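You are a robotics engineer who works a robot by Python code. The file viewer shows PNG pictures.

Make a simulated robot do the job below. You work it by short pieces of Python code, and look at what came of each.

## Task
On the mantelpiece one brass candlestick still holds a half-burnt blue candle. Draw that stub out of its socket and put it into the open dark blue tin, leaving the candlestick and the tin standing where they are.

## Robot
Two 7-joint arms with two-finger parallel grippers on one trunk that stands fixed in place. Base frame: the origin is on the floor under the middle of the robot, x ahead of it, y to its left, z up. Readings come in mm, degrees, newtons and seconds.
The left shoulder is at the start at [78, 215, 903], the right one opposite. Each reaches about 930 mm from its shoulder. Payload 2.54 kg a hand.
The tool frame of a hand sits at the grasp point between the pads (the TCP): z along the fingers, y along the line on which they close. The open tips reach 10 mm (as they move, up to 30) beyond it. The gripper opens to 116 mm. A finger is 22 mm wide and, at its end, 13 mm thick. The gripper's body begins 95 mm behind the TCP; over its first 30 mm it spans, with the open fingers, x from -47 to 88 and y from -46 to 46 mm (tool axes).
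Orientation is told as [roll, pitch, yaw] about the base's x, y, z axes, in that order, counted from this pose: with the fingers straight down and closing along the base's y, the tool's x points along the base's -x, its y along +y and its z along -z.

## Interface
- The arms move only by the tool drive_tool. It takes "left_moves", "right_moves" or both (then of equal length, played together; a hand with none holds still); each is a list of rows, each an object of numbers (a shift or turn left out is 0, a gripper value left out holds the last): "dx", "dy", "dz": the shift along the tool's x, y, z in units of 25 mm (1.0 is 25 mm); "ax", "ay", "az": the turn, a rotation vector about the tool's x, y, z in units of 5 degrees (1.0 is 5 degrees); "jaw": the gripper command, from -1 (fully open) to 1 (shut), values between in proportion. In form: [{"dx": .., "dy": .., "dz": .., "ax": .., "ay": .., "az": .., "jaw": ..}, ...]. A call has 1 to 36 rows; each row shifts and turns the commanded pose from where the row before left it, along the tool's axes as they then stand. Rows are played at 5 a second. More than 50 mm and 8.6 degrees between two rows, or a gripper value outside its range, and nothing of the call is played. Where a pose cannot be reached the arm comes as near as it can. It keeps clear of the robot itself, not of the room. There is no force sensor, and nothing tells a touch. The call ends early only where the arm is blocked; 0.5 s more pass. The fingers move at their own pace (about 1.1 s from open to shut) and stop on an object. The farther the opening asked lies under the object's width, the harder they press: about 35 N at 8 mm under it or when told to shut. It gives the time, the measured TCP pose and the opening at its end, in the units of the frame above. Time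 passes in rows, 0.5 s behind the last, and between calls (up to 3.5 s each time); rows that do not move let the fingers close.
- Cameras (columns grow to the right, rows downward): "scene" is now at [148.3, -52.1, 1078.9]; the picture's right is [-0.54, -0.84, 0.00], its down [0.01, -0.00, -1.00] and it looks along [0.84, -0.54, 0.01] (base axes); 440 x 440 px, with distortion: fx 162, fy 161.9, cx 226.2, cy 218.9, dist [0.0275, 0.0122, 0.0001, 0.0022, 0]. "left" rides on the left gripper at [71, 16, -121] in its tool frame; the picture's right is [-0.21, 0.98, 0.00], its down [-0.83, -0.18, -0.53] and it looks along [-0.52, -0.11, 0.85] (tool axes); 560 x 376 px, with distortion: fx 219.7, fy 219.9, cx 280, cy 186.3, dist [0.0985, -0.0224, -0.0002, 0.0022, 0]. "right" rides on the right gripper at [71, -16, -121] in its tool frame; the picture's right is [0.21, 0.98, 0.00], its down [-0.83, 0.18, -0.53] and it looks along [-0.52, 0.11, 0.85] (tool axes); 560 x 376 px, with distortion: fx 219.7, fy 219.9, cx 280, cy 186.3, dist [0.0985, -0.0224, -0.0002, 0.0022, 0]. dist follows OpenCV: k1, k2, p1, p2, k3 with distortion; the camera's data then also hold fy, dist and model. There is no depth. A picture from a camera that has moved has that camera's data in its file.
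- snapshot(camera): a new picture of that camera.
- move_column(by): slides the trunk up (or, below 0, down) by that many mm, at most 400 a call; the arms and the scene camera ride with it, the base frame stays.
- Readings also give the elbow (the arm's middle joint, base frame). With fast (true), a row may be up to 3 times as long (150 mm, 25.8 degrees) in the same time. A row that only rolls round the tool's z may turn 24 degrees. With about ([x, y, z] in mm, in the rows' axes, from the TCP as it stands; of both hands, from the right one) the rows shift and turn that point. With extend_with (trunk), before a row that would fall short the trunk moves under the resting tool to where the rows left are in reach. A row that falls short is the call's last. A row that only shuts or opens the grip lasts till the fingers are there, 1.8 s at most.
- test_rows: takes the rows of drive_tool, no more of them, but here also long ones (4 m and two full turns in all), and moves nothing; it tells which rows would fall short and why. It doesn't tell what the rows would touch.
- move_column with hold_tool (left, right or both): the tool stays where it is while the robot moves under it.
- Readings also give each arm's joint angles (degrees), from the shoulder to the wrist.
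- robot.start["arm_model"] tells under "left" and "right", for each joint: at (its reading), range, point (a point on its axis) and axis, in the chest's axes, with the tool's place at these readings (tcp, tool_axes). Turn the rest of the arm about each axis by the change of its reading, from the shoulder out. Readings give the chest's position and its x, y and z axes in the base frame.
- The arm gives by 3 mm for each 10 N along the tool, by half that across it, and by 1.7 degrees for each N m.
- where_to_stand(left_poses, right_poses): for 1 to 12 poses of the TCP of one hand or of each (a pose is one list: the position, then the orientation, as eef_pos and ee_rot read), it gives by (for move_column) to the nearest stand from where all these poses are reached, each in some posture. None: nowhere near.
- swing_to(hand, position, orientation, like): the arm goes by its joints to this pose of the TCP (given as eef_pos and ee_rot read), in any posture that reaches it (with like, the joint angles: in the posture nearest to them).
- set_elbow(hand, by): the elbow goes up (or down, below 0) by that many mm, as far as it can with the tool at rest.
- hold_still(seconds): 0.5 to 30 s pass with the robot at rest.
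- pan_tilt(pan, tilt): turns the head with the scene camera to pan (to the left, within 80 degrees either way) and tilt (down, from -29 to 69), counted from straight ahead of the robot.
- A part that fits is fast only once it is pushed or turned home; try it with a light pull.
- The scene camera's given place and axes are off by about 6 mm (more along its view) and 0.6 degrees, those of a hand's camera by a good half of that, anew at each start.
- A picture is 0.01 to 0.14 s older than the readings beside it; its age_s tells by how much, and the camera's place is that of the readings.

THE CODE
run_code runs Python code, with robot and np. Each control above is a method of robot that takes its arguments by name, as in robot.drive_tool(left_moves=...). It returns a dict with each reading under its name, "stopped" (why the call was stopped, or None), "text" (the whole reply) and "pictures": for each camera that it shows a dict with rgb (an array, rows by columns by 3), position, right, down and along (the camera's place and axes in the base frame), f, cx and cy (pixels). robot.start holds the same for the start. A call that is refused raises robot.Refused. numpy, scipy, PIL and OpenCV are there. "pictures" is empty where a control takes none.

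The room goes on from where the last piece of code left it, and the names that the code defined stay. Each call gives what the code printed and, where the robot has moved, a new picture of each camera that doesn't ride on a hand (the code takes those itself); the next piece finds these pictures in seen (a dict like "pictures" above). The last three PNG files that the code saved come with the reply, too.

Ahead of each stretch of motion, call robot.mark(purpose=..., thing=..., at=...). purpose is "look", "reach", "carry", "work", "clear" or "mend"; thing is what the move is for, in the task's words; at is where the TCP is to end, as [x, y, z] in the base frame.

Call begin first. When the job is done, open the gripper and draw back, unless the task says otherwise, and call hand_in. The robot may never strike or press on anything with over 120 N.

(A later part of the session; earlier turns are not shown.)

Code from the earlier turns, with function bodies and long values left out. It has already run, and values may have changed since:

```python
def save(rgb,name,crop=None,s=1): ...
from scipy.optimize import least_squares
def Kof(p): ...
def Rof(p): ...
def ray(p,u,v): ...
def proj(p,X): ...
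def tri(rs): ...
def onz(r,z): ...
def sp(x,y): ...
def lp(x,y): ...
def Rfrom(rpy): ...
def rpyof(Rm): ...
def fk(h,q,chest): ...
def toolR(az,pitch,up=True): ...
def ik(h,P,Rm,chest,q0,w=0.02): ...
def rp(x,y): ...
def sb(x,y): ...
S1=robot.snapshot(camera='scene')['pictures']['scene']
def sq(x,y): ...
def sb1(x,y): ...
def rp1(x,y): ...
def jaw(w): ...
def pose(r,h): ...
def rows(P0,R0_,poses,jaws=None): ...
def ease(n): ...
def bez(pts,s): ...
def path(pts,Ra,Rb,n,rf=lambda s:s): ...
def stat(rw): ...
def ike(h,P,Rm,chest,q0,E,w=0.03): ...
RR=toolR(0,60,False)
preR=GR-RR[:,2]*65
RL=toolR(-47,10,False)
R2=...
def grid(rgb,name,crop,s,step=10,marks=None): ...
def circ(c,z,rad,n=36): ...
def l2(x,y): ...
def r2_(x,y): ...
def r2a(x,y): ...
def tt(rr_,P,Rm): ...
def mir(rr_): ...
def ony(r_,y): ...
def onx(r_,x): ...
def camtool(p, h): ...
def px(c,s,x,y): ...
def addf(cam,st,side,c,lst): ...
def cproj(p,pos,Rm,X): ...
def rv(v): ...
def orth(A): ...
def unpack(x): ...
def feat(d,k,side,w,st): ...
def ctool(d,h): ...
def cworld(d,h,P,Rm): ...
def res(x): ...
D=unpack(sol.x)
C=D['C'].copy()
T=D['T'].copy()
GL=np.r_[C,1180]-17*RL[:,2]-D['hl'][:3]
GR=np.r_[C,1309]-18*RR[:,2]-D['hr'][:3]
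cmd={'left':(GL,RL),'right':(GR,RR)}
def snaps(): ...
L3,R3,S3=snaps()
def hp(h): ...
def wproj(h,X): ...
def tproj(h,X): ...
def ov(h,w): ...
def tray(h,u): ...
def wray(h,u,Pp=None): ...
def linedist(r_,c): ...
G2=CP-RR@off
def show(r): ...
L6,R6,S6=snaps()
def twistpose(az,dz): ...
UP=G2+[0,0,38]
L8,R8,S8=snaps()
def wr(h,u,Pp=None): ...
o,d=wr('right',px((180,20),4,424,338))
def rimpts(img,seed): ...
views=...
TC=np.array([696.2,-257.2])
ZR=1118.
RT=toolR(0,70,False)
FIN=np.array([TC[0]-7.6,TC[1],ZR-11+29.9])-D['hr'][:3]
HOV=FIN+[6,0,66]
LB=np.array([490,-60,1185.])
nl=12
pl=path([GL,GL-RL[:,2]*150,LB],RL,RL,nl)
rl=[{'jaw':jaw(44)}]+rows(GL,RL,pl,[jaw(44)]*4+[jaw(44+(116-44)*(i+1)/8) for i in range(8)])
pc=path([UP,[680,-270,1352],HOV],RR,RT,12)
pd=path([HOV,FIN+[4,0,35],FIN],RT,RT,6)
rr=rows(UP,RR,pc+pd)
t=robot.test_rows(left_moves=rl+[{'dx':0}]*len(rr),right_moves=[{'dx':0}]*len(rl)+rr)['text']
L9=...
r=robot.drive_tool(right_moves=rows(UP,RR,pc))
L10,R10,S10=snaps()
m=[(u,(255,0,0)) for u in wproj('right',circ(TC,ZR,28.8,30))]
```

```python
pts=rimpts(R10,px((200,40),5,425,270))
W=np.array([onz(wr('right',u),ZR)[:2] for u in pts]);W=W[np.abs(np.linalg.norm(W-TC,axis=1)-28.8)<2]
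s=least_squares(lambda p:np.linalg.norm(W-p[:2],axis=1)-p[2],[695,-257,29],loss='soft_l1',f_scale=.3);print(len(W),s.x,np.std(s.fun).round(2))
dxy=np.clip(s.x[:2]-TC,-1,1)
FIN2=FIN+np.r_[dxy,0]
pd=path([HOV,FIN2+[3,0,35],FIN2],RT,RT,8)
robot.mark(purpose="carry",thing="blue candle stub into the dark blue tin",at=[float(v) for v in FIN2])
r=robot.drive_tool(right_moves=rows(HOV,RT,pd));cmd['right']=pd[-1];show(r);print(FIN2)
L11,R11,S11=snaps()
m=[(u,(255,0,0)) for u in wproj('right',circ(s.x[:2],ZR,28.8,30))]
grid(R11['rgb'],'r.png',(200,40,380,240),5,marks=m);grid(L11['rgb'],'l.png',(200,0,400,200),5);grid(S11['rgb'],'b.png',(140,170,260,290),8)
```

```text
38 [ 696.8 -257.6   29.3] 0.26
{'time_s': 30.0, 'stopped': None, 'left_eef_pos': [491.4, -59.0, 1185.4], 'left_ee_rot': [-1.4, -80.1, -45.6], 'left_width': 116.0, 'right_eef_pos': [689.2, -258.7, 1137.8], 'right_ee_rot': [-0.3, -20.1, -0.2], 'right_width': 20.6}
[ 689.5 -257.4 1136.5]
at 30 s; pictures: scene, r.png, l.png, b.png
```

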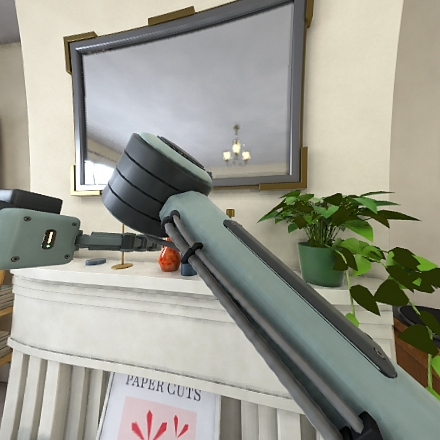

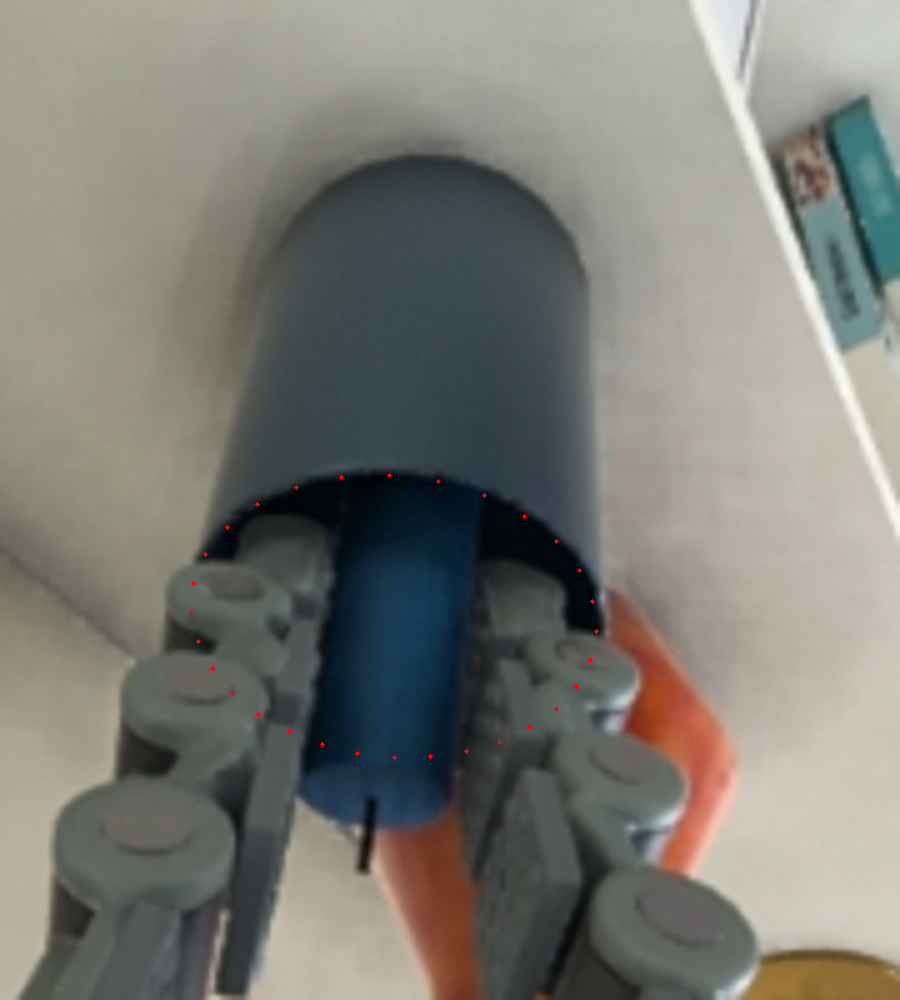

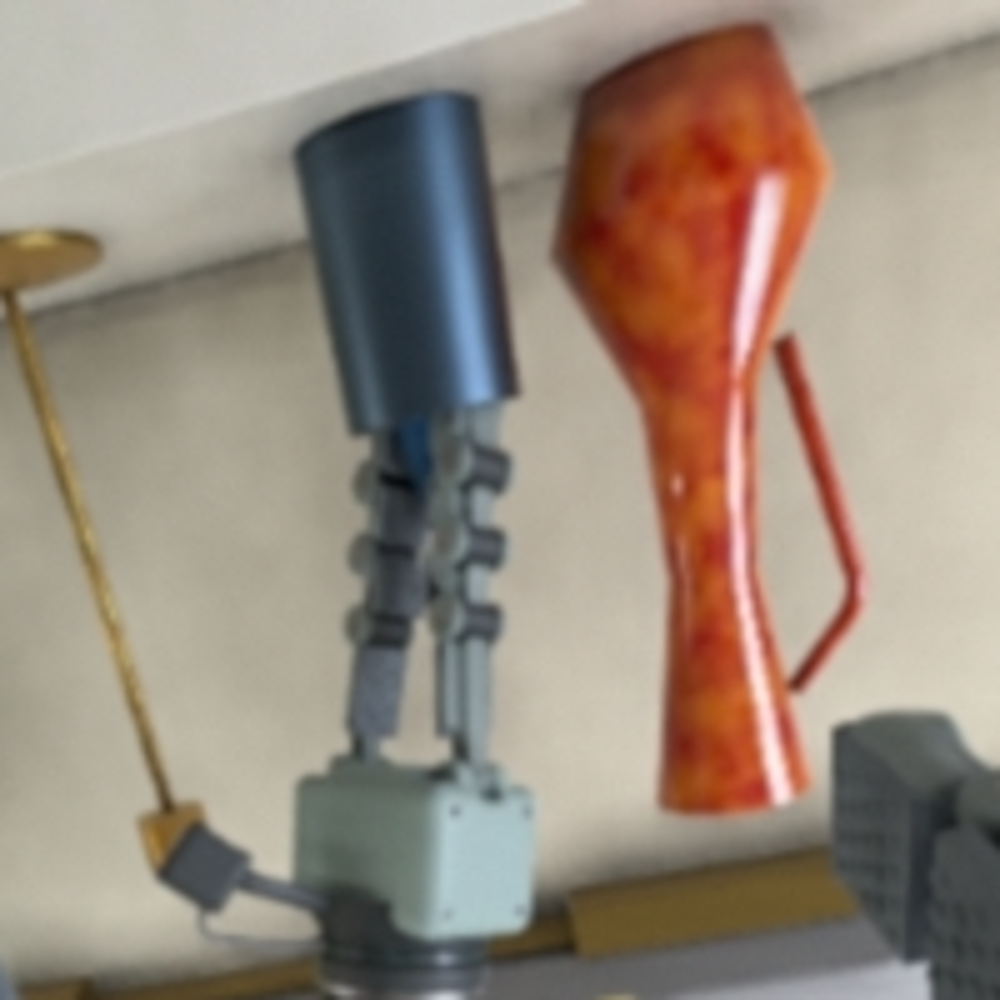

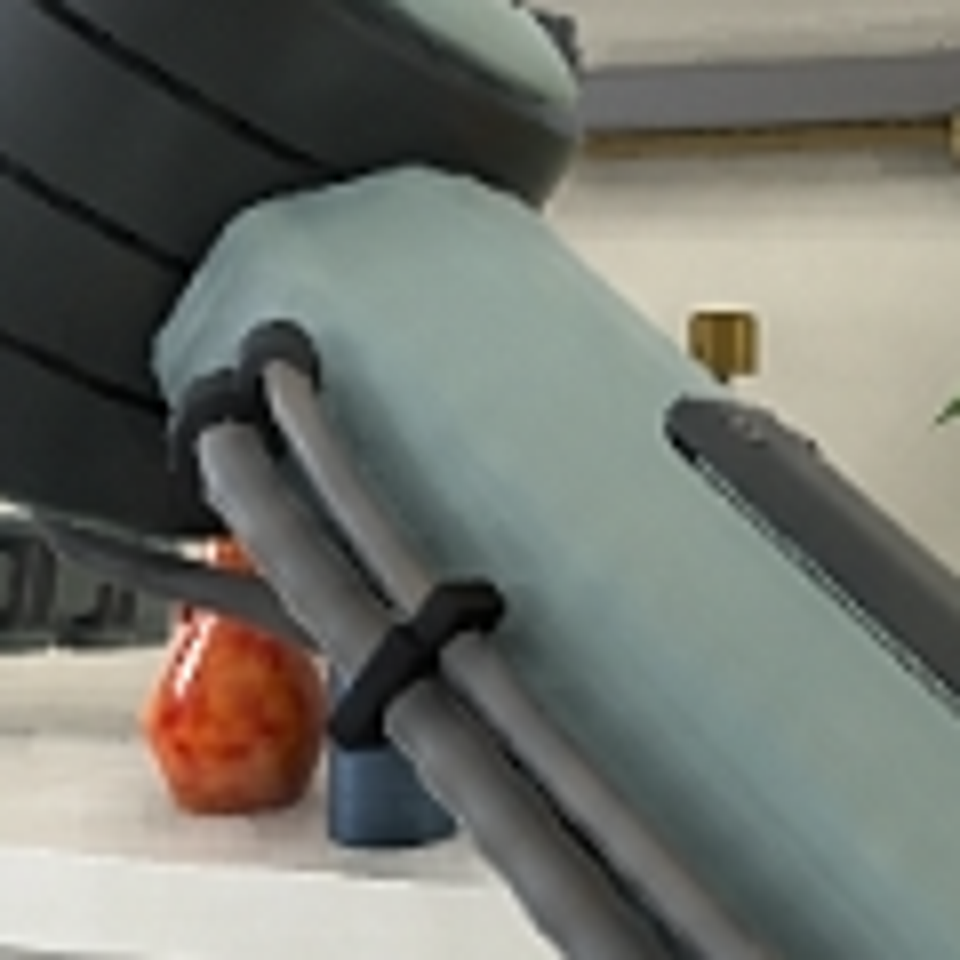

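```python
robot.mark(purpose="clear",thing="blue candle stub (let go in the tin)",at=[float(v) for v in FIN2])
r=robot.drive_tool(right_moves=[{'jaw':jaw(24.8)},{'dx':0}]);show(r)
L12,R12,S12=snaps()
grid(R12['rgb'],'r.png',(200,40,380,240),5,marks=m);grid(L12['rgb'],'l.png',(200,0,400,200),5)
```

```text
{'time_s': 30.9, 'stopped': None, 'left_eef_pos': [491.5, -58.9, 1185.3], 'left_ee_rot': [-1.4, -80.1, -45.6], 'left_width': 116.0, 'right_eef_pos': [689.5, -258.4, 1137.7], 'right_ee_rot': [-0.2, -20.1, 0.3], 'right_width': 24.5}
at 31 s; pictures: scene, r.png, l.png
```

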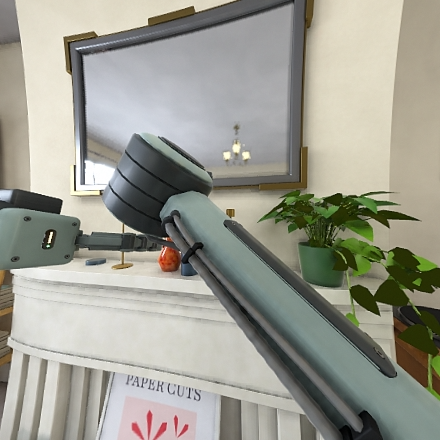

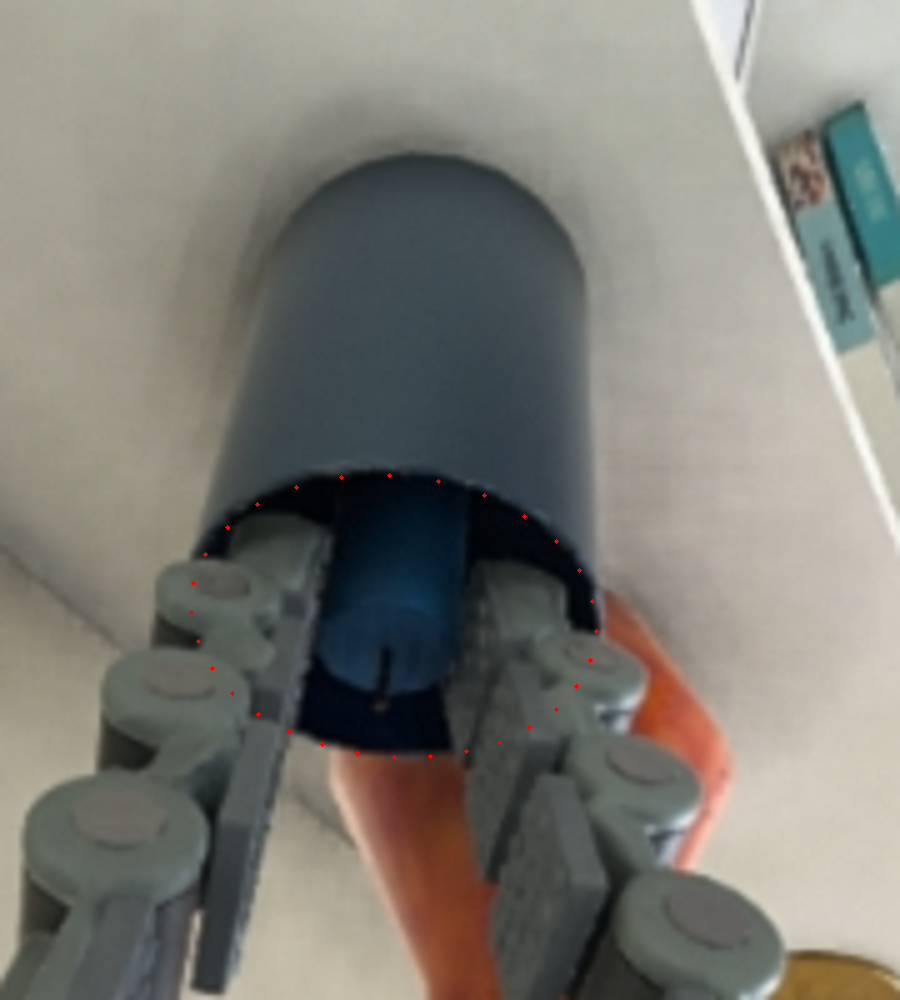

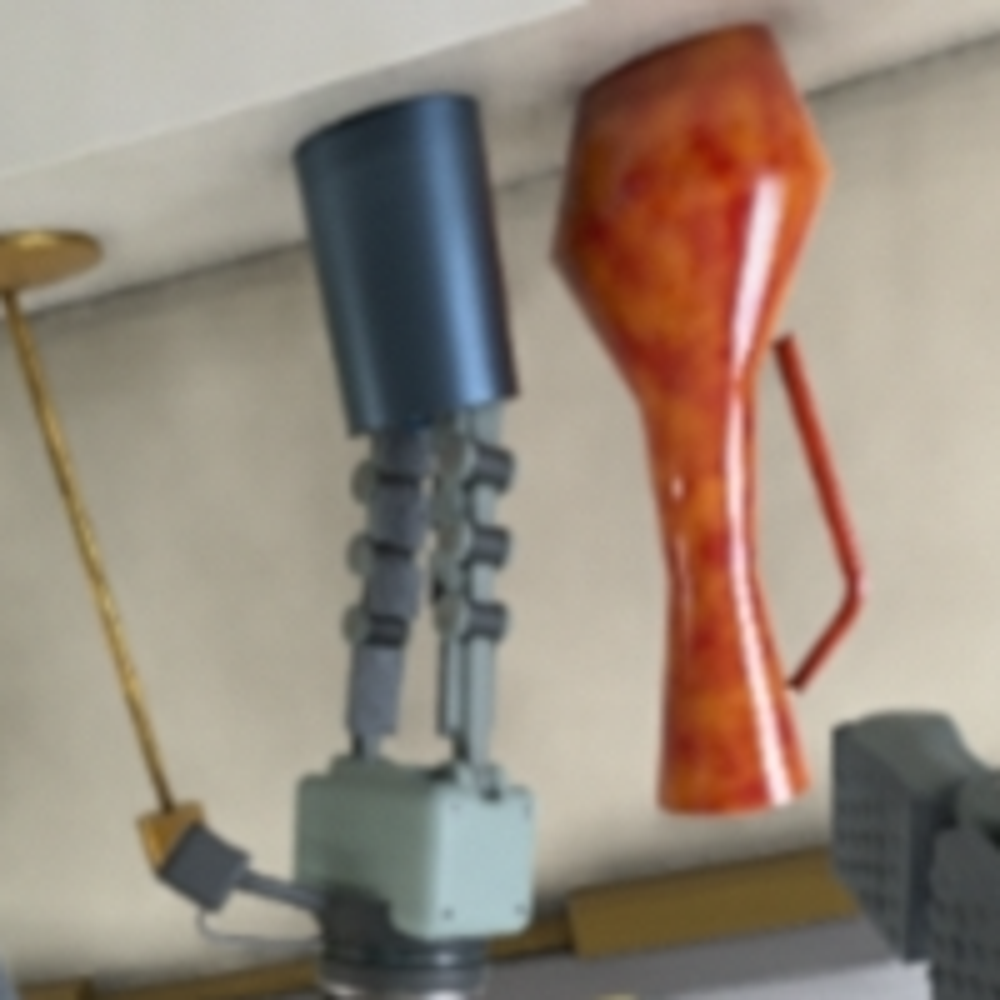

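```python
END=np.array([590,-250,1285.])
n=12
pe=path([FIN2,FIN2+[0,0,70],FIN2+[-10,0,130],END],RT,RT,n)
js=[None if P[2]<FIN2[2]+45 else jaw(24.8+(116-24.8)*min(1,(P[2]-FIN2[2]-45)/100)) for P,_ in pe]
rr=rows(FIN2,RT,pe,js);rr[-1]['jaw']=-1.0
t=robot.test_rows(right_moves=rr)['text'];print(t)
if t.strip()=='every row is in reach':
    robot.mark(purpose="clear",thing="dark blue tin with the stub",at=[float(v) for v in END])
    r=robot.drive_tool(right_moves=rr);cmd['right']=pe[-1];show(r)
    L13,R13,S13=snaps()
    m=[(u,(255,0,0)) for u in wproj('right',np.vstack([circ(TC,ZR,28.8,24),circ(C,D['z'][1],14.5,12)]))]
    grid(R13['rgb'],'r.png',(60,0,400,260),4,marks=m);save(L13['rgb'],'l.png',None,2);grid(S13['rgb'],'b.png',(150,150,290,290),7)
```

```text
every row is in reach
{'time_s': 33.7, 'stopped': None, 'left_eef_pos': [491.4, -58.8, 1185.4], 'left_ee_rot': [-1.4, -80.1, -45.6], 'left_width': 116.0, 'right_eef_pos': [589.1, -249.9, 1286.9], 'right_ee_rot': [-0.3, -20.3, 0.3], 'right_width': 115.7}
at 34 s; pictures: scene, r.png, l.png, b.png
```

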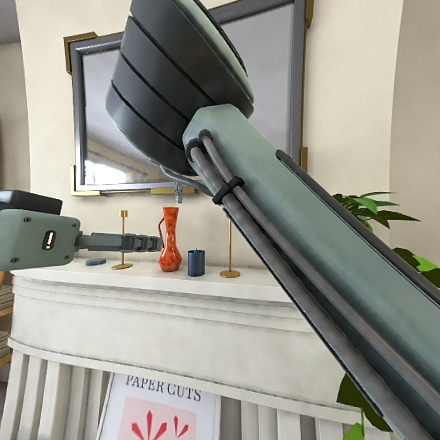

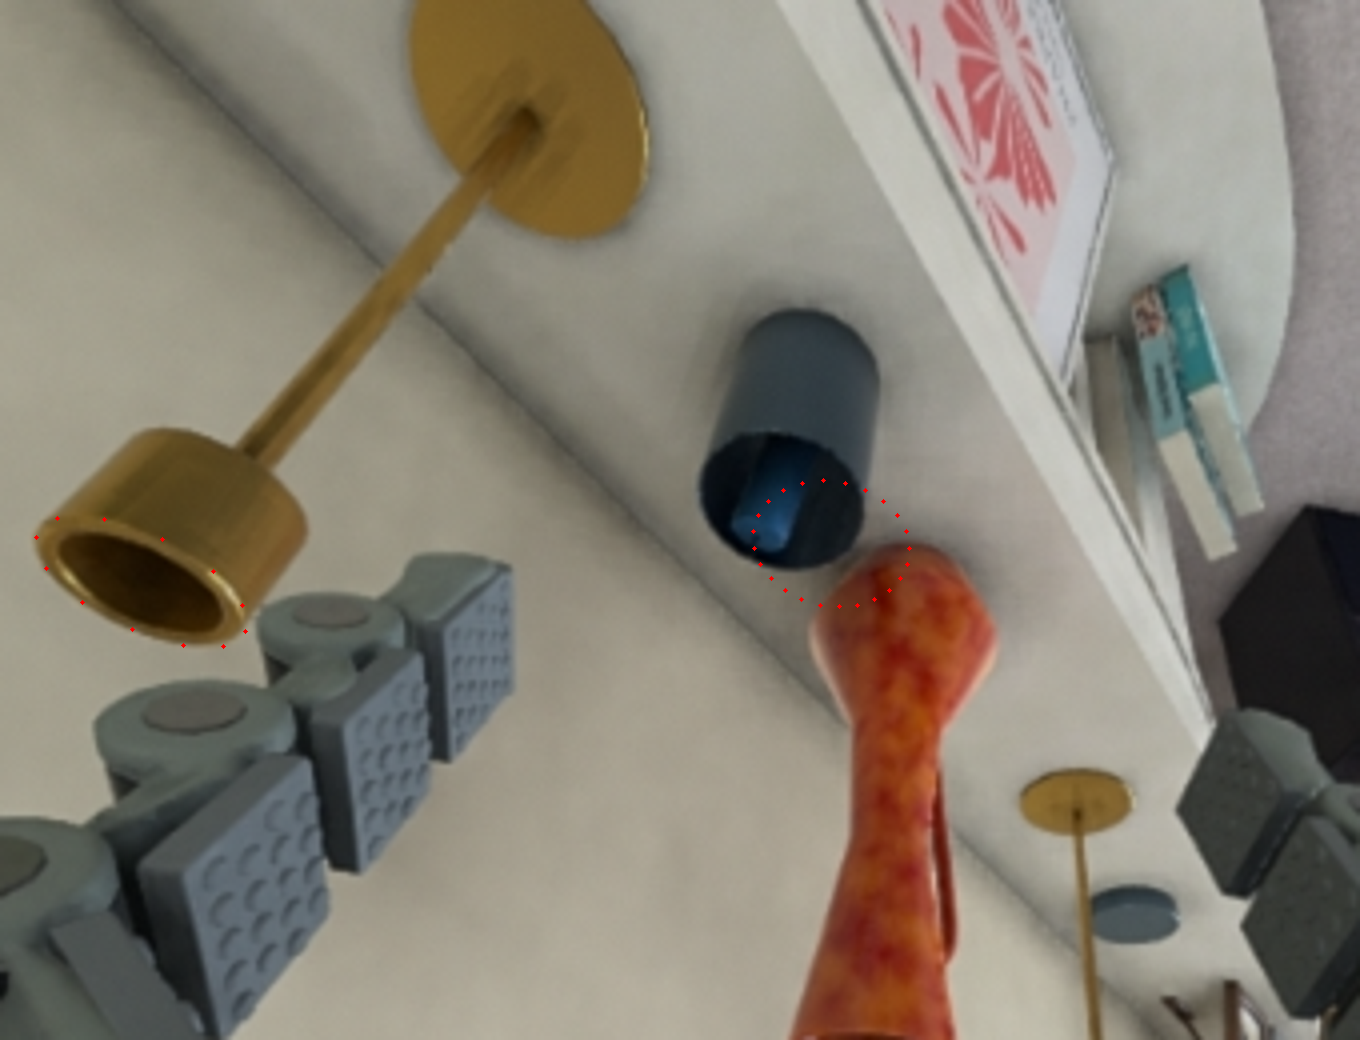

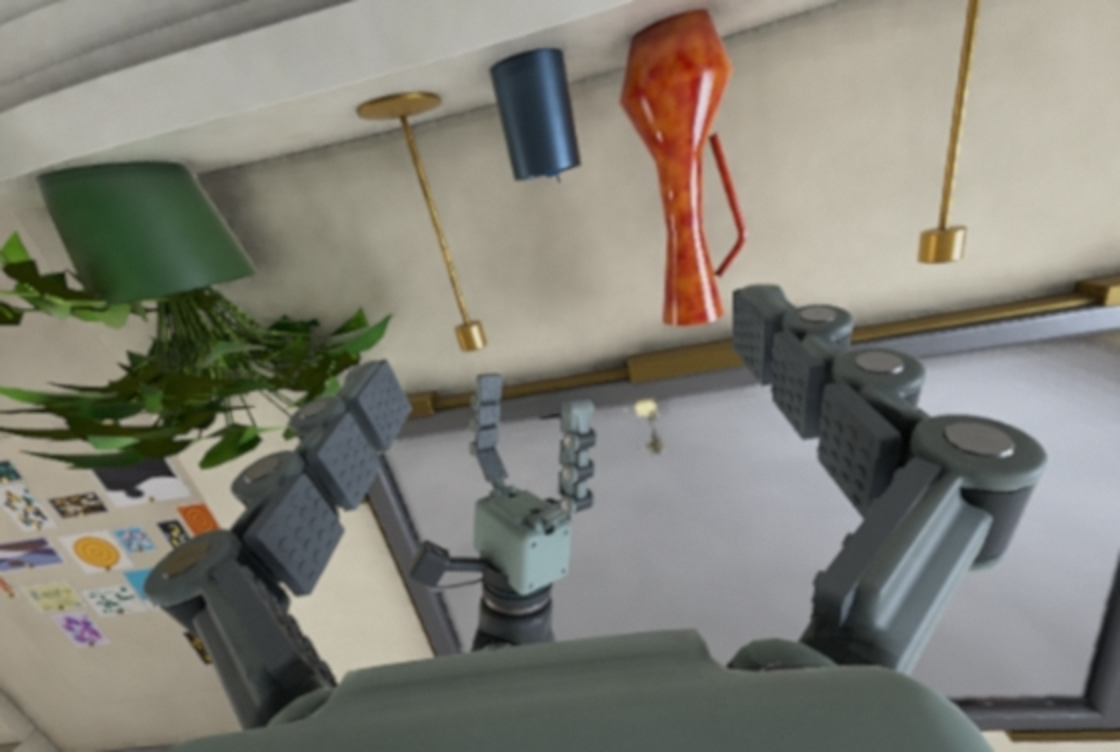

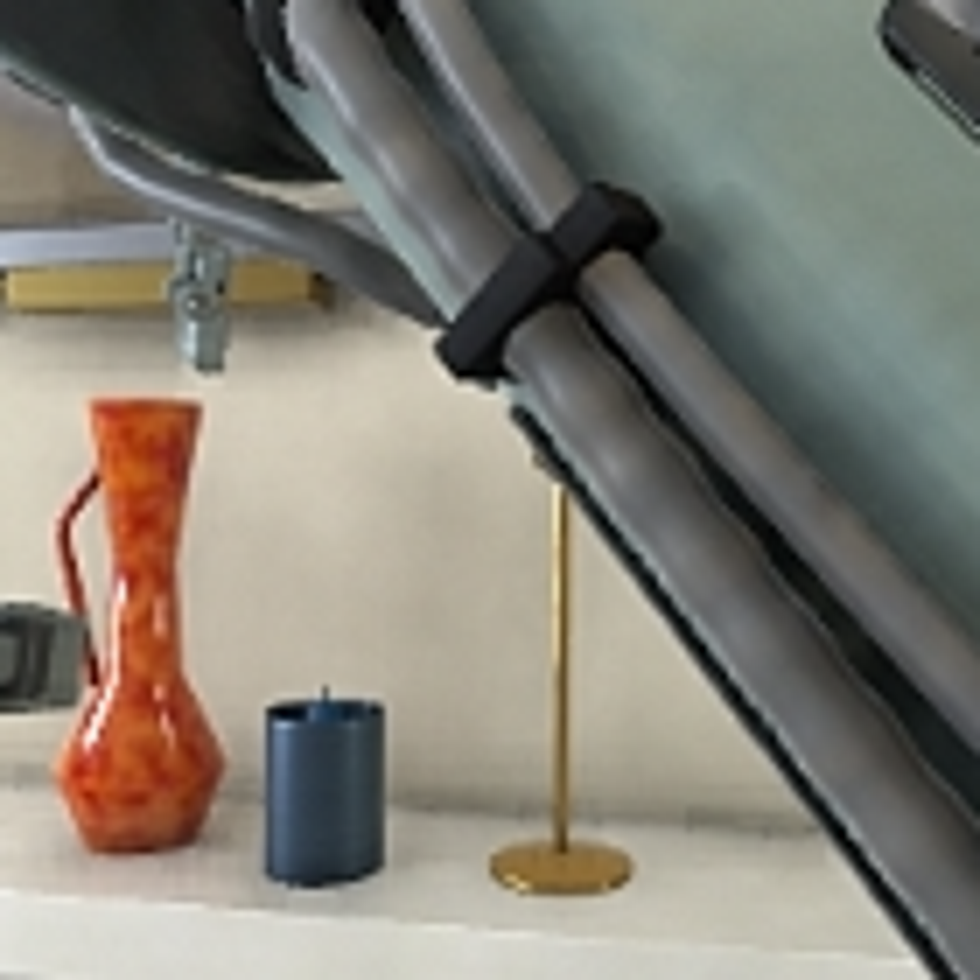

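```python
def fitrim(img,seed,z=ZR,Pp=None,c0=None):
    pts=rimpts(img,seed)
    W=np.array([onz(wr('right',u,Pp),z)[:2] for u in pts])
    return pts,W
edge=[(700,492),(707,462),(735,440),(775,432),(815,444),(848,472),(863,510),(855,545),(828,565),(790,570),(745,553),(714,525)]
W=np.array([onz(wr('right',px((60,0),4,*a)),ZR)[:2] for a in edge])
s=least_squares(lambda p:np.linalg.norm(W-p[:2],axis=1)-p[2],[680,-277,29]);print(s.x,np.std(s.fun).round(2),'shift',s.x[:2]-[696.8,-257.6],np.linalg.norm(s.x[:2]-[696.8,-257.6]))
TN=s.x[:2].copy()
m=[(u,(255,0,0)) for u in wproj('right',np.vstack([circ(TN,ZR,29.3,24),circ(TN,1039,29.8,24)]))]
grid(R13['rgb'],'r.png',(210,60,320,170),9,marks=m)
grid(L13['rgb'],'l.png',(220,0,330,110),9);grid(L9['rgb'],'a.png',(220,0,330,110),9)
print(r['text'])
```

```text
[ 682.5 -276.6   28.5] 0.71 shift [-14.3 -19. ] 23.780893932513013
time_s: 33.7
left_eef_pos: [491.4, -58.8, 1185.4]
left_ee_rot: [-1.4, -80.1, -45.6]
left_width: 116.0
left_joint angles: [149.3, 40.3, -115.9, 130.0, -138.1, 27.0, -82.3]
left_elbow: [227.2, 428.9, 1286.4]
right_eef_pos: [589.1, -249.9, 1286.9]
right_ee_rot: [-0.3, -20.3, 0.3]
right_width: 115.7
right_joint angles: [145.4, -22.9, 108.8, 55.6, 61.0, 104.8, 148.7]
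right_elbow: [270.6, -95.4, 1315.1]
right joints allow a turn about the tool's z of: [20.0, -330.0]
trunk travel left (down, up): [-285.0, 4.0]
chest position: [48.3, -0.6, 1048.1]
chest axes: [[1.0, 0.0, 0.0001], [0.0, 1.0, 0.0], [-0.0001, 0.0, 1.0]]
head pan, tilt: [-33.0, -0.4]
at 34 s; pictures: r.png, l.png, a.png
```

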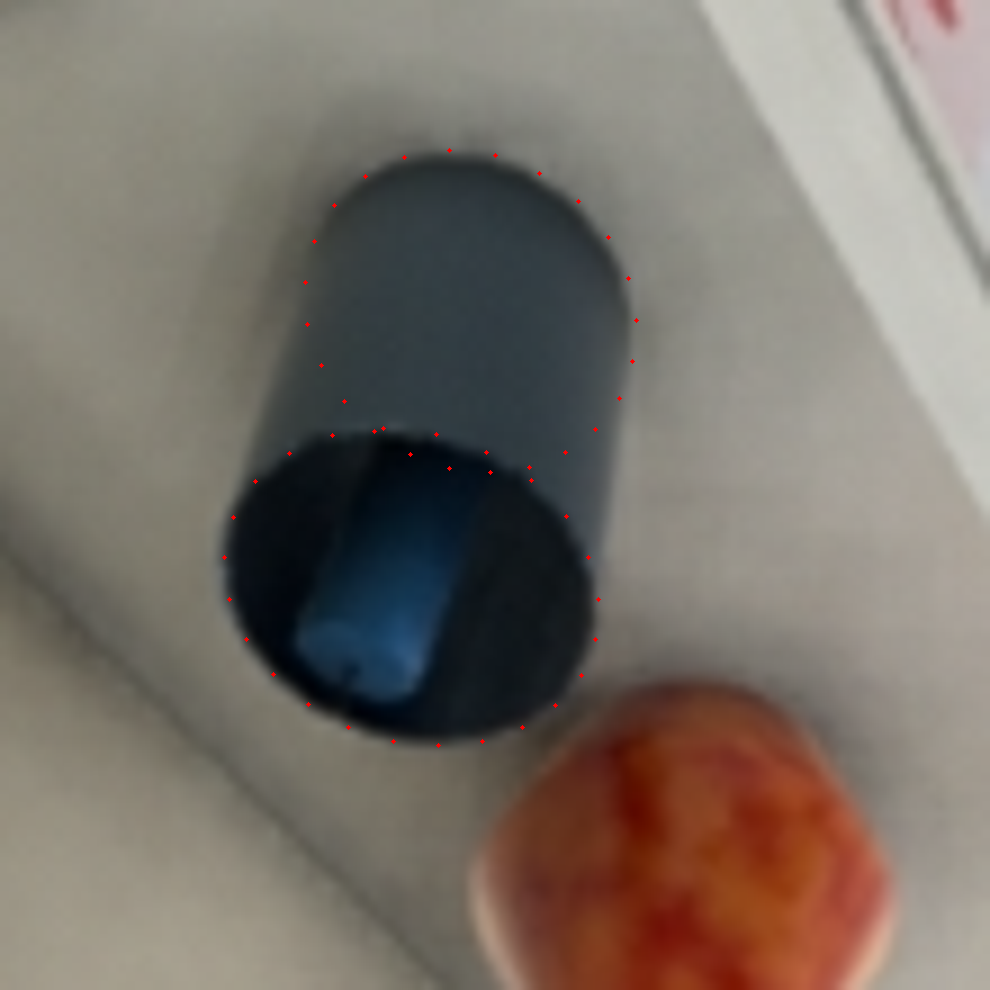

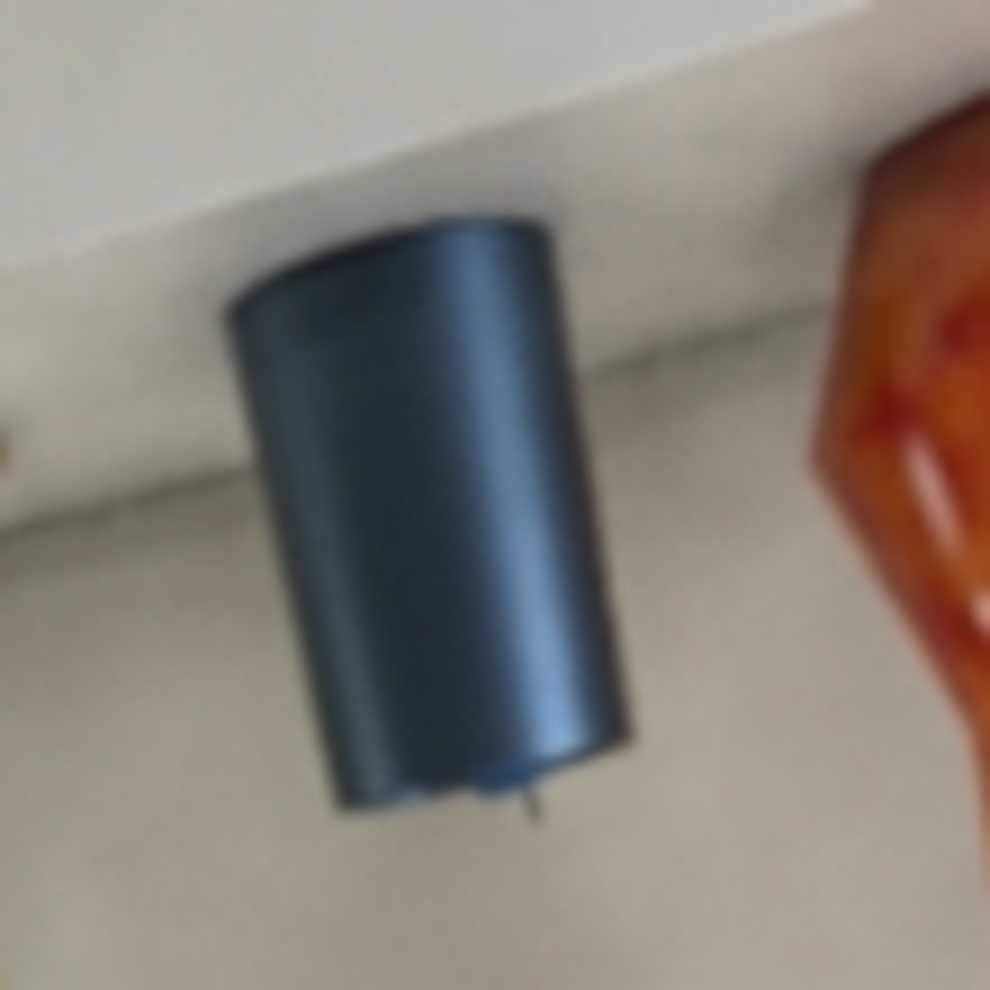

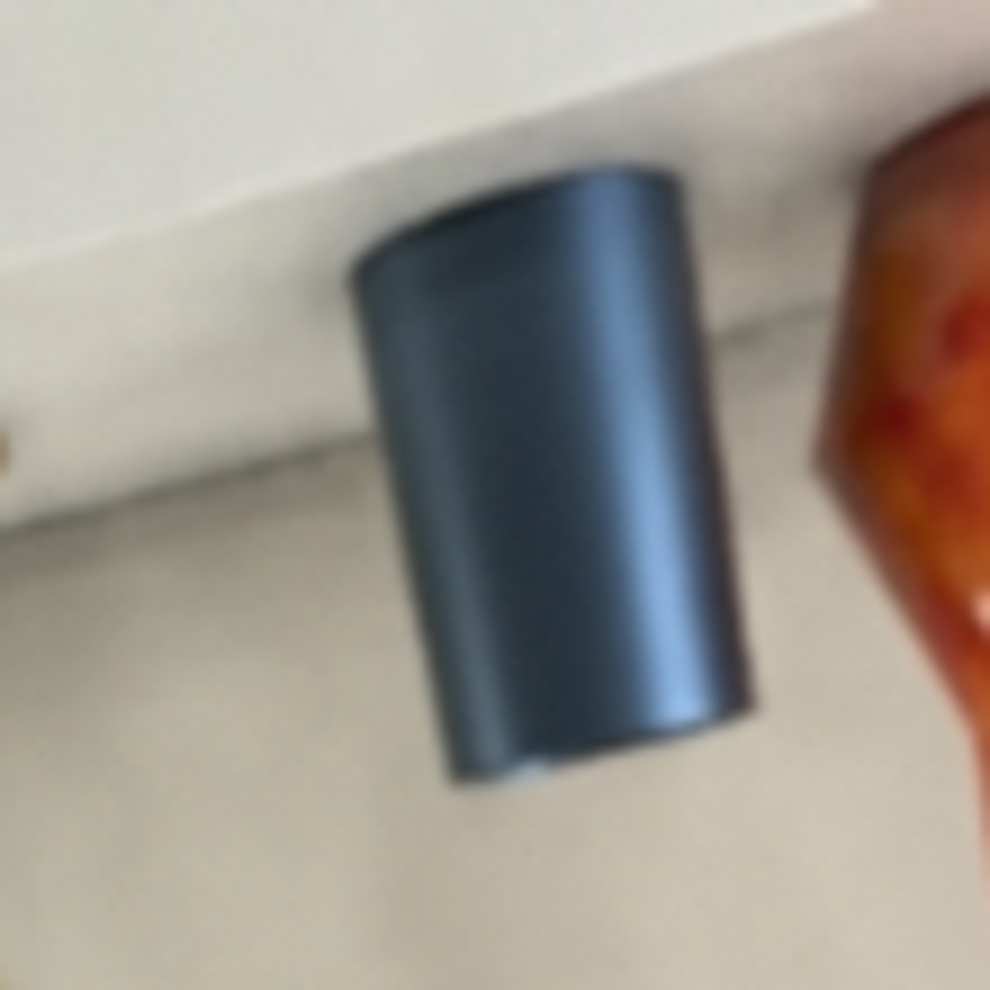

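```python
GT=np.r_[TN,1101]-15*RT[:,2]-D['hr'][:3]
n=11
pg=path([END,GT+[-8,0,130],GT+[0,0,70],GT],RT,RT,n)
rr=rows(END,RT,pg,[jaw(116-32*min(1,(i+1)/4)) for i in range(n)])
ext=rows(GT,RT,[(GT+[14.3,19,0],RT),(GT+[14.3,19,60],RT)])
t=robot.test_rows(right_moves=rr+ext)['text'];print(t,stat(rr),GT)
if t.strip()=='every row is in reach':
    robot.mark(purpose="mend",thing="dark blue tin (grip it to set it back in its place)",at=[float(v) for v in GT])
    r=robot.drive_tool(right_moves=rr);cmd['right']=pg[-1];show(r)
    L14,R14,S14=snaps()
    m=[(u,(255,0,0)) for u in wproj('right',np.vstack([circ(TN,ZR,29.3,24),circ(TN,1039,29.8,24)]))]+[(u,(0,255,0)) for u in tproj('right',[[x,0,15] for x in(-11,0,11)])]
    grid(R14['rgb'],'r.png',(140,40,420,280),4,marks=m);grid(L14['rgb'],'l.png',(200,0,400,200),5)
```

```text
every row is in reach (np.float64(26.78408840982847), np.float64(6.81255653929887e-16)) [ 677.7 -276.4 1114.7]
{'time_s': 36.2, 'stopped': None, 'left_eef_pos': [491.5, -58.8, 1185.3], 'left_ee_rot': [-1.4, -80.1, -45.6], 'left_width': 116.0, 'right_eef_pos': [677.3, -277.6, 1115.9], 'right_ee_rot': [-0.1, -20.0, 0.1], 'right_width': 83.5}
at 36 s; pictures: scene, r.png, l.png
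```

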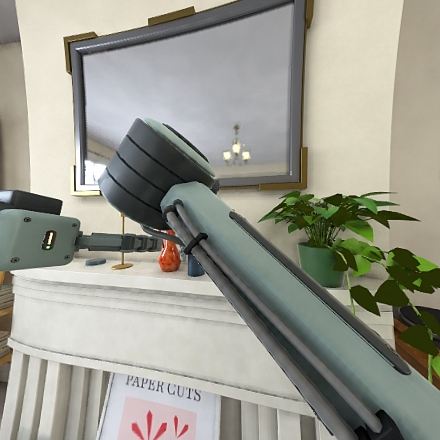

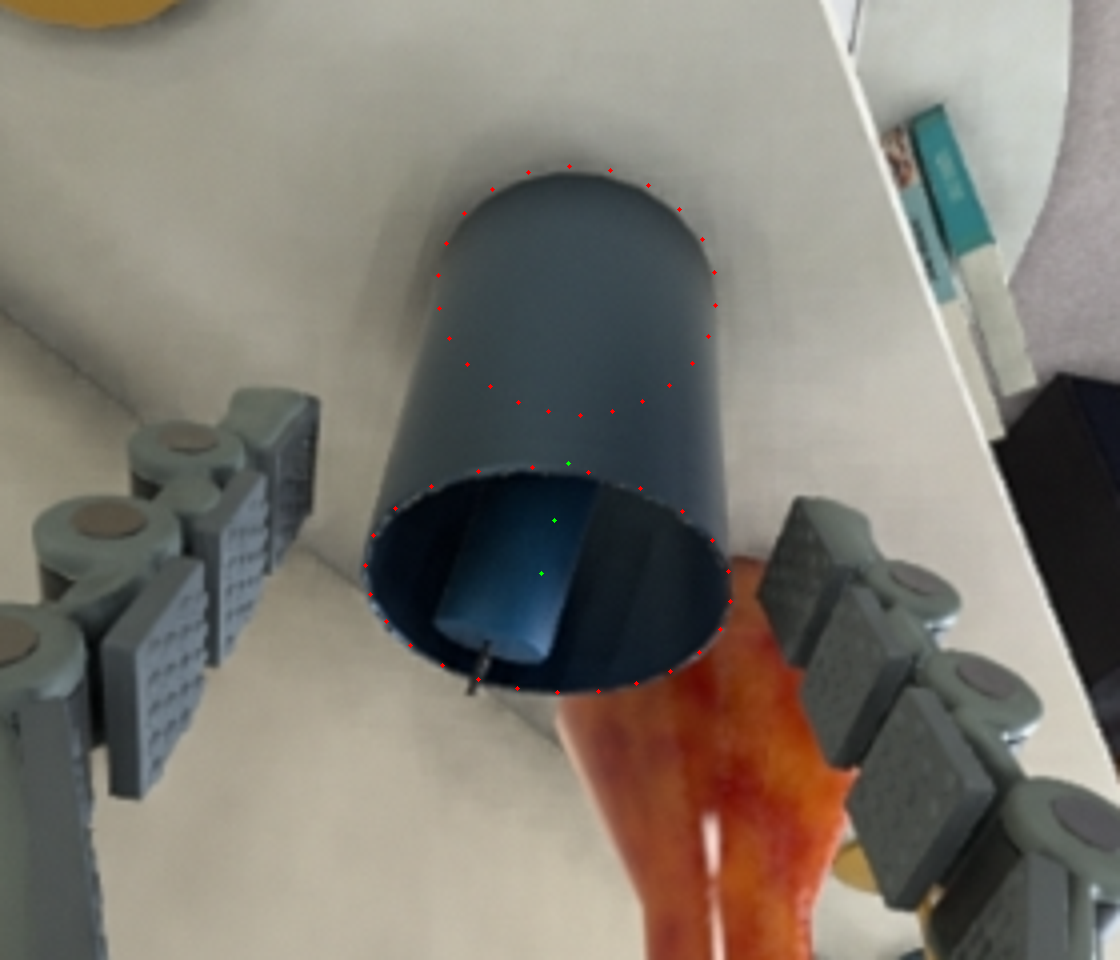

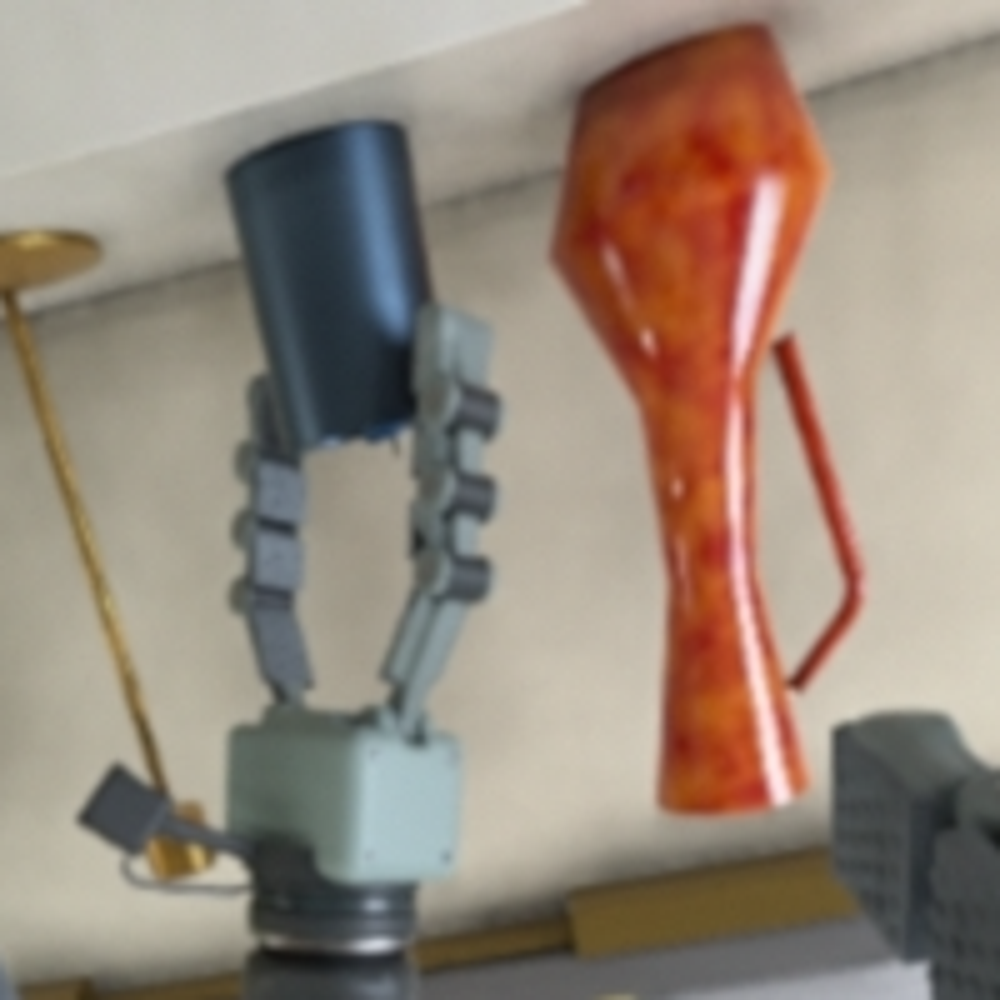

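```python
sh=np.r_[np.array([696.6,-257.5])-TN,0]
GB=GT+sh
pm=path([GT,GT+[0,0,4]+sh*.1,GB+[0,0,4]-sh*.1,GB],RT,RT,8)
rr=[{'jaw':jaw(66)},{'jaw':jaw(55.5)},{'dx':0}]+rows(GT,RT,pm)
robot.mark(purpose="mend",thing="dark blue tin (set it back in its place)",at=[float(v) for v in GB])
r=robot.drive_tool(right_moves=rr);cmd['right']=pm[-1];show(r)
L15,R15,S15=snaps()
m=[(u,(255,0,0)) for u in wproj('right',np.vstack([circ([696.6,-257.5],ZR,29.3,24),circ([696.6,-257.5],1039,29.8,24)]))]
grid(R15['rgb'],'r.png',(140,40,420,280),4,marks=m);grid(L15['rgb'],'l.png',(200,0,400,200),5)
```

```text
{'time_s': 39.3, 'stopped': None, 'left_eef_pos': [491.5, -58.9, 1185.3], 'left_ee_rot': [-1.4, -80.1, -45.6], 'left_width': 116.0, 'right_eef_pos': [690.9, -257.8, 1115.4], 'right_ee_rot': [-0.3, -20.0, 0.0], 'right_width': 59.5}
at 39 s; pictures: scene, r.png, l.png
```

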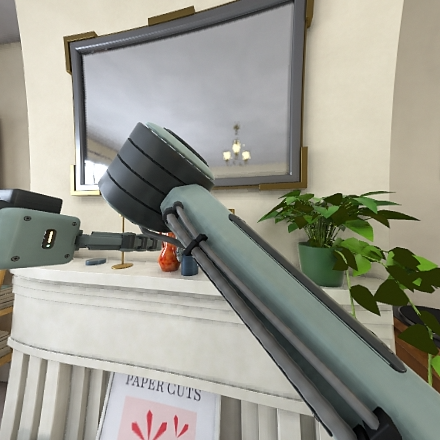

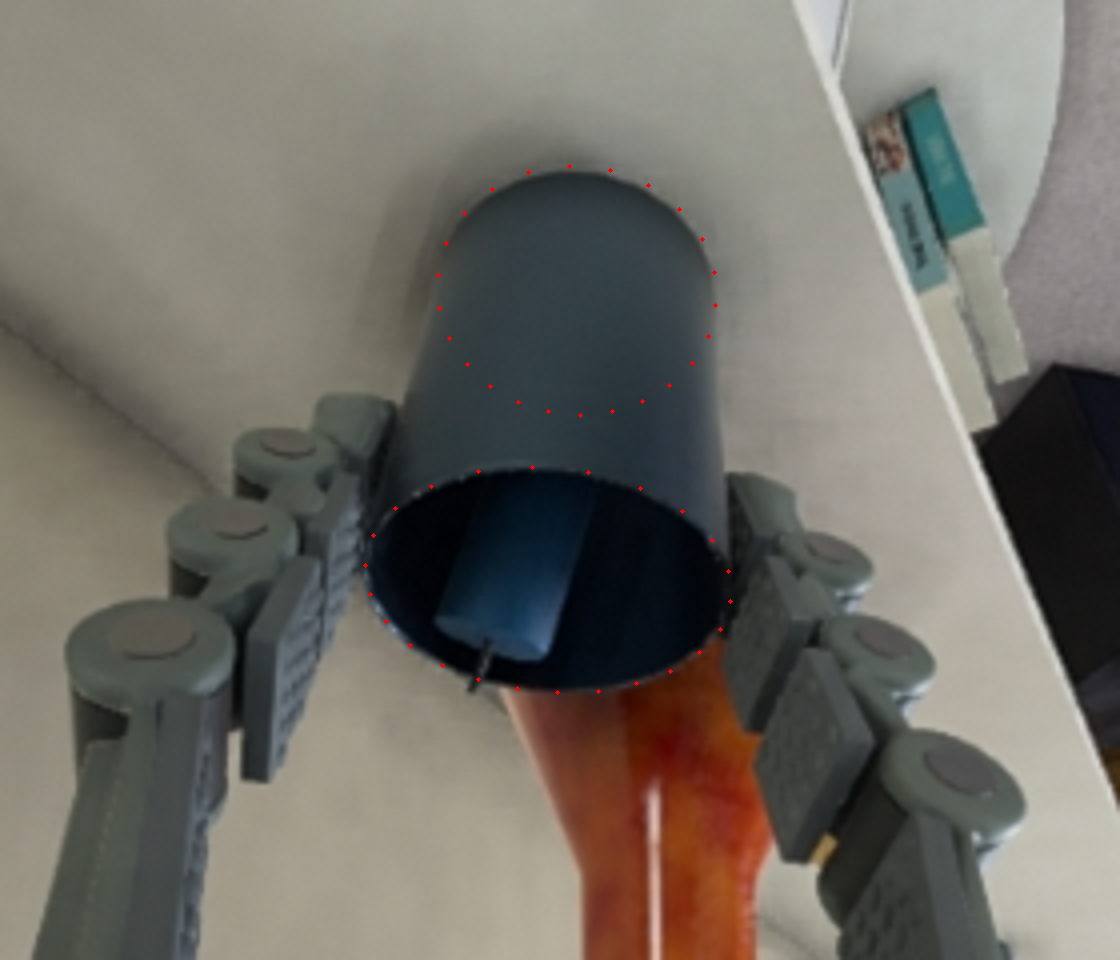

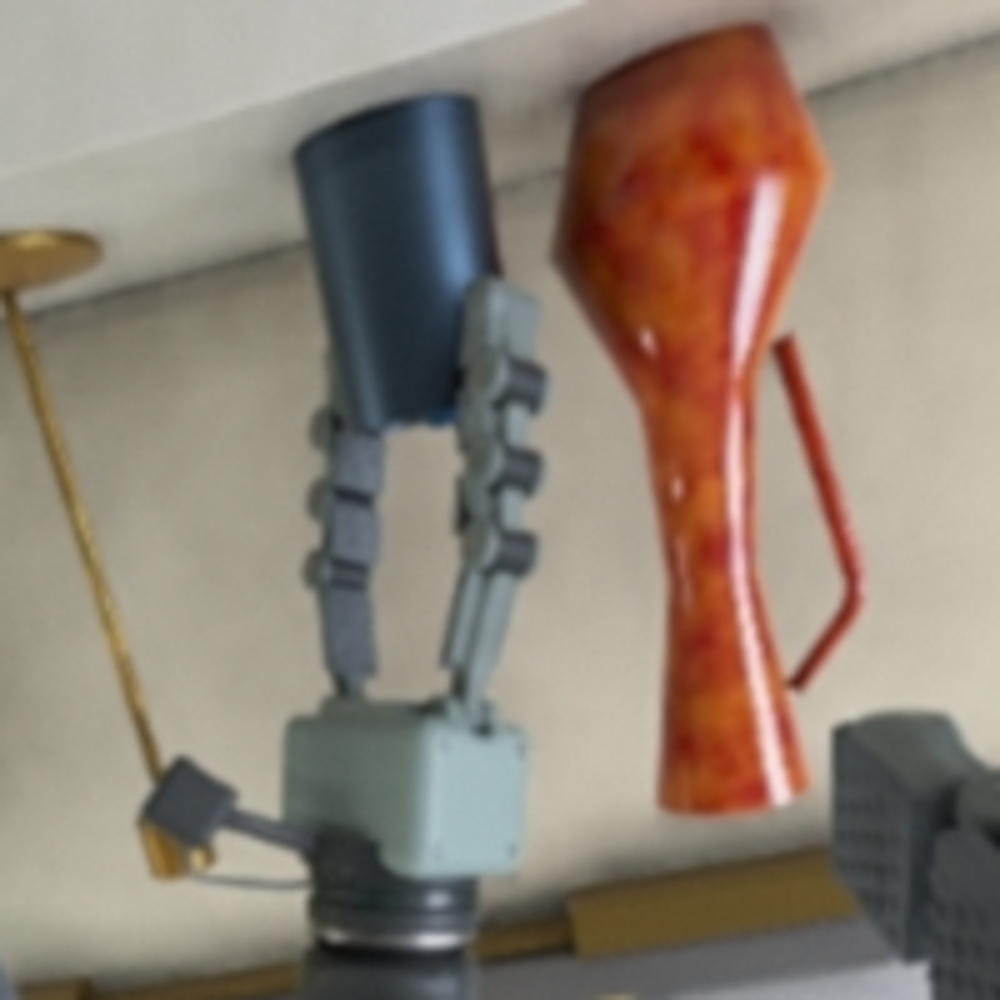

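```python
n=12
pe=path([GB,GB+[0,0,90],GB+[-15,0,150],END],RT,RT,n)
js=[None if P[2]<GB[2]+70 else jaw(80+36*min(1,(P[2]-GB[2]-70)/90)) for P,_ in pe]
rr=[{'jaw':jaw(80)}]+rows(GB,RT,pe,js);rr[-1]['jaw']=-1.0
t=robot.test_rows(right_moves=rr)['text'];print(t)
if t.strip()=='every row is in reach':
    robot.mark(purpose="clear",thing="dark blue tin with the stub",at=[float(v) for v in END])
    r=robot.drive_tool(right_moves=rr);cmd['right']=pe[-1];show(r)
    L16,R16,S16=snaps()
    m=[(u,(255,0,0)) for u in wproj('right',np.vstack([circ(TC,ZR,28.8,24),circ(C,D['z'][1],14.5,12)]))]
    grid(R16['rgb'],'r.png',(60,0,400,260),4,marks=m)
    save(np.vstack([L9['rgb'][:190],L16['rgb'][:190]]),'l.png',None,2.5)
    save(np.hstack([S1['rgb'][190:290,10:250]]).repeat(1,0),'a.png',None,1)
    save(np.vstack([S1['rgb'][195:295,5:355],S16['rgb'][195:295,5:355]]),'b.png',None,4)
```

```text
every row is in reach
{'time_s': 42.7, 'stopped': None, 'left_eef_pos': [491.4, -58.9, 1185.3], 'left_ee_rot': [-1.4, -80.1, -45.6], 'left_width': 116.0, 'right_eef_pos': [590.3, -249.7, 1285.7], 'right_ee_rot': [0.0, -20.0, 0.0], 'right_width': 114.5}
at 43 s; pictures: scene, l.png, a.png, b.png
```

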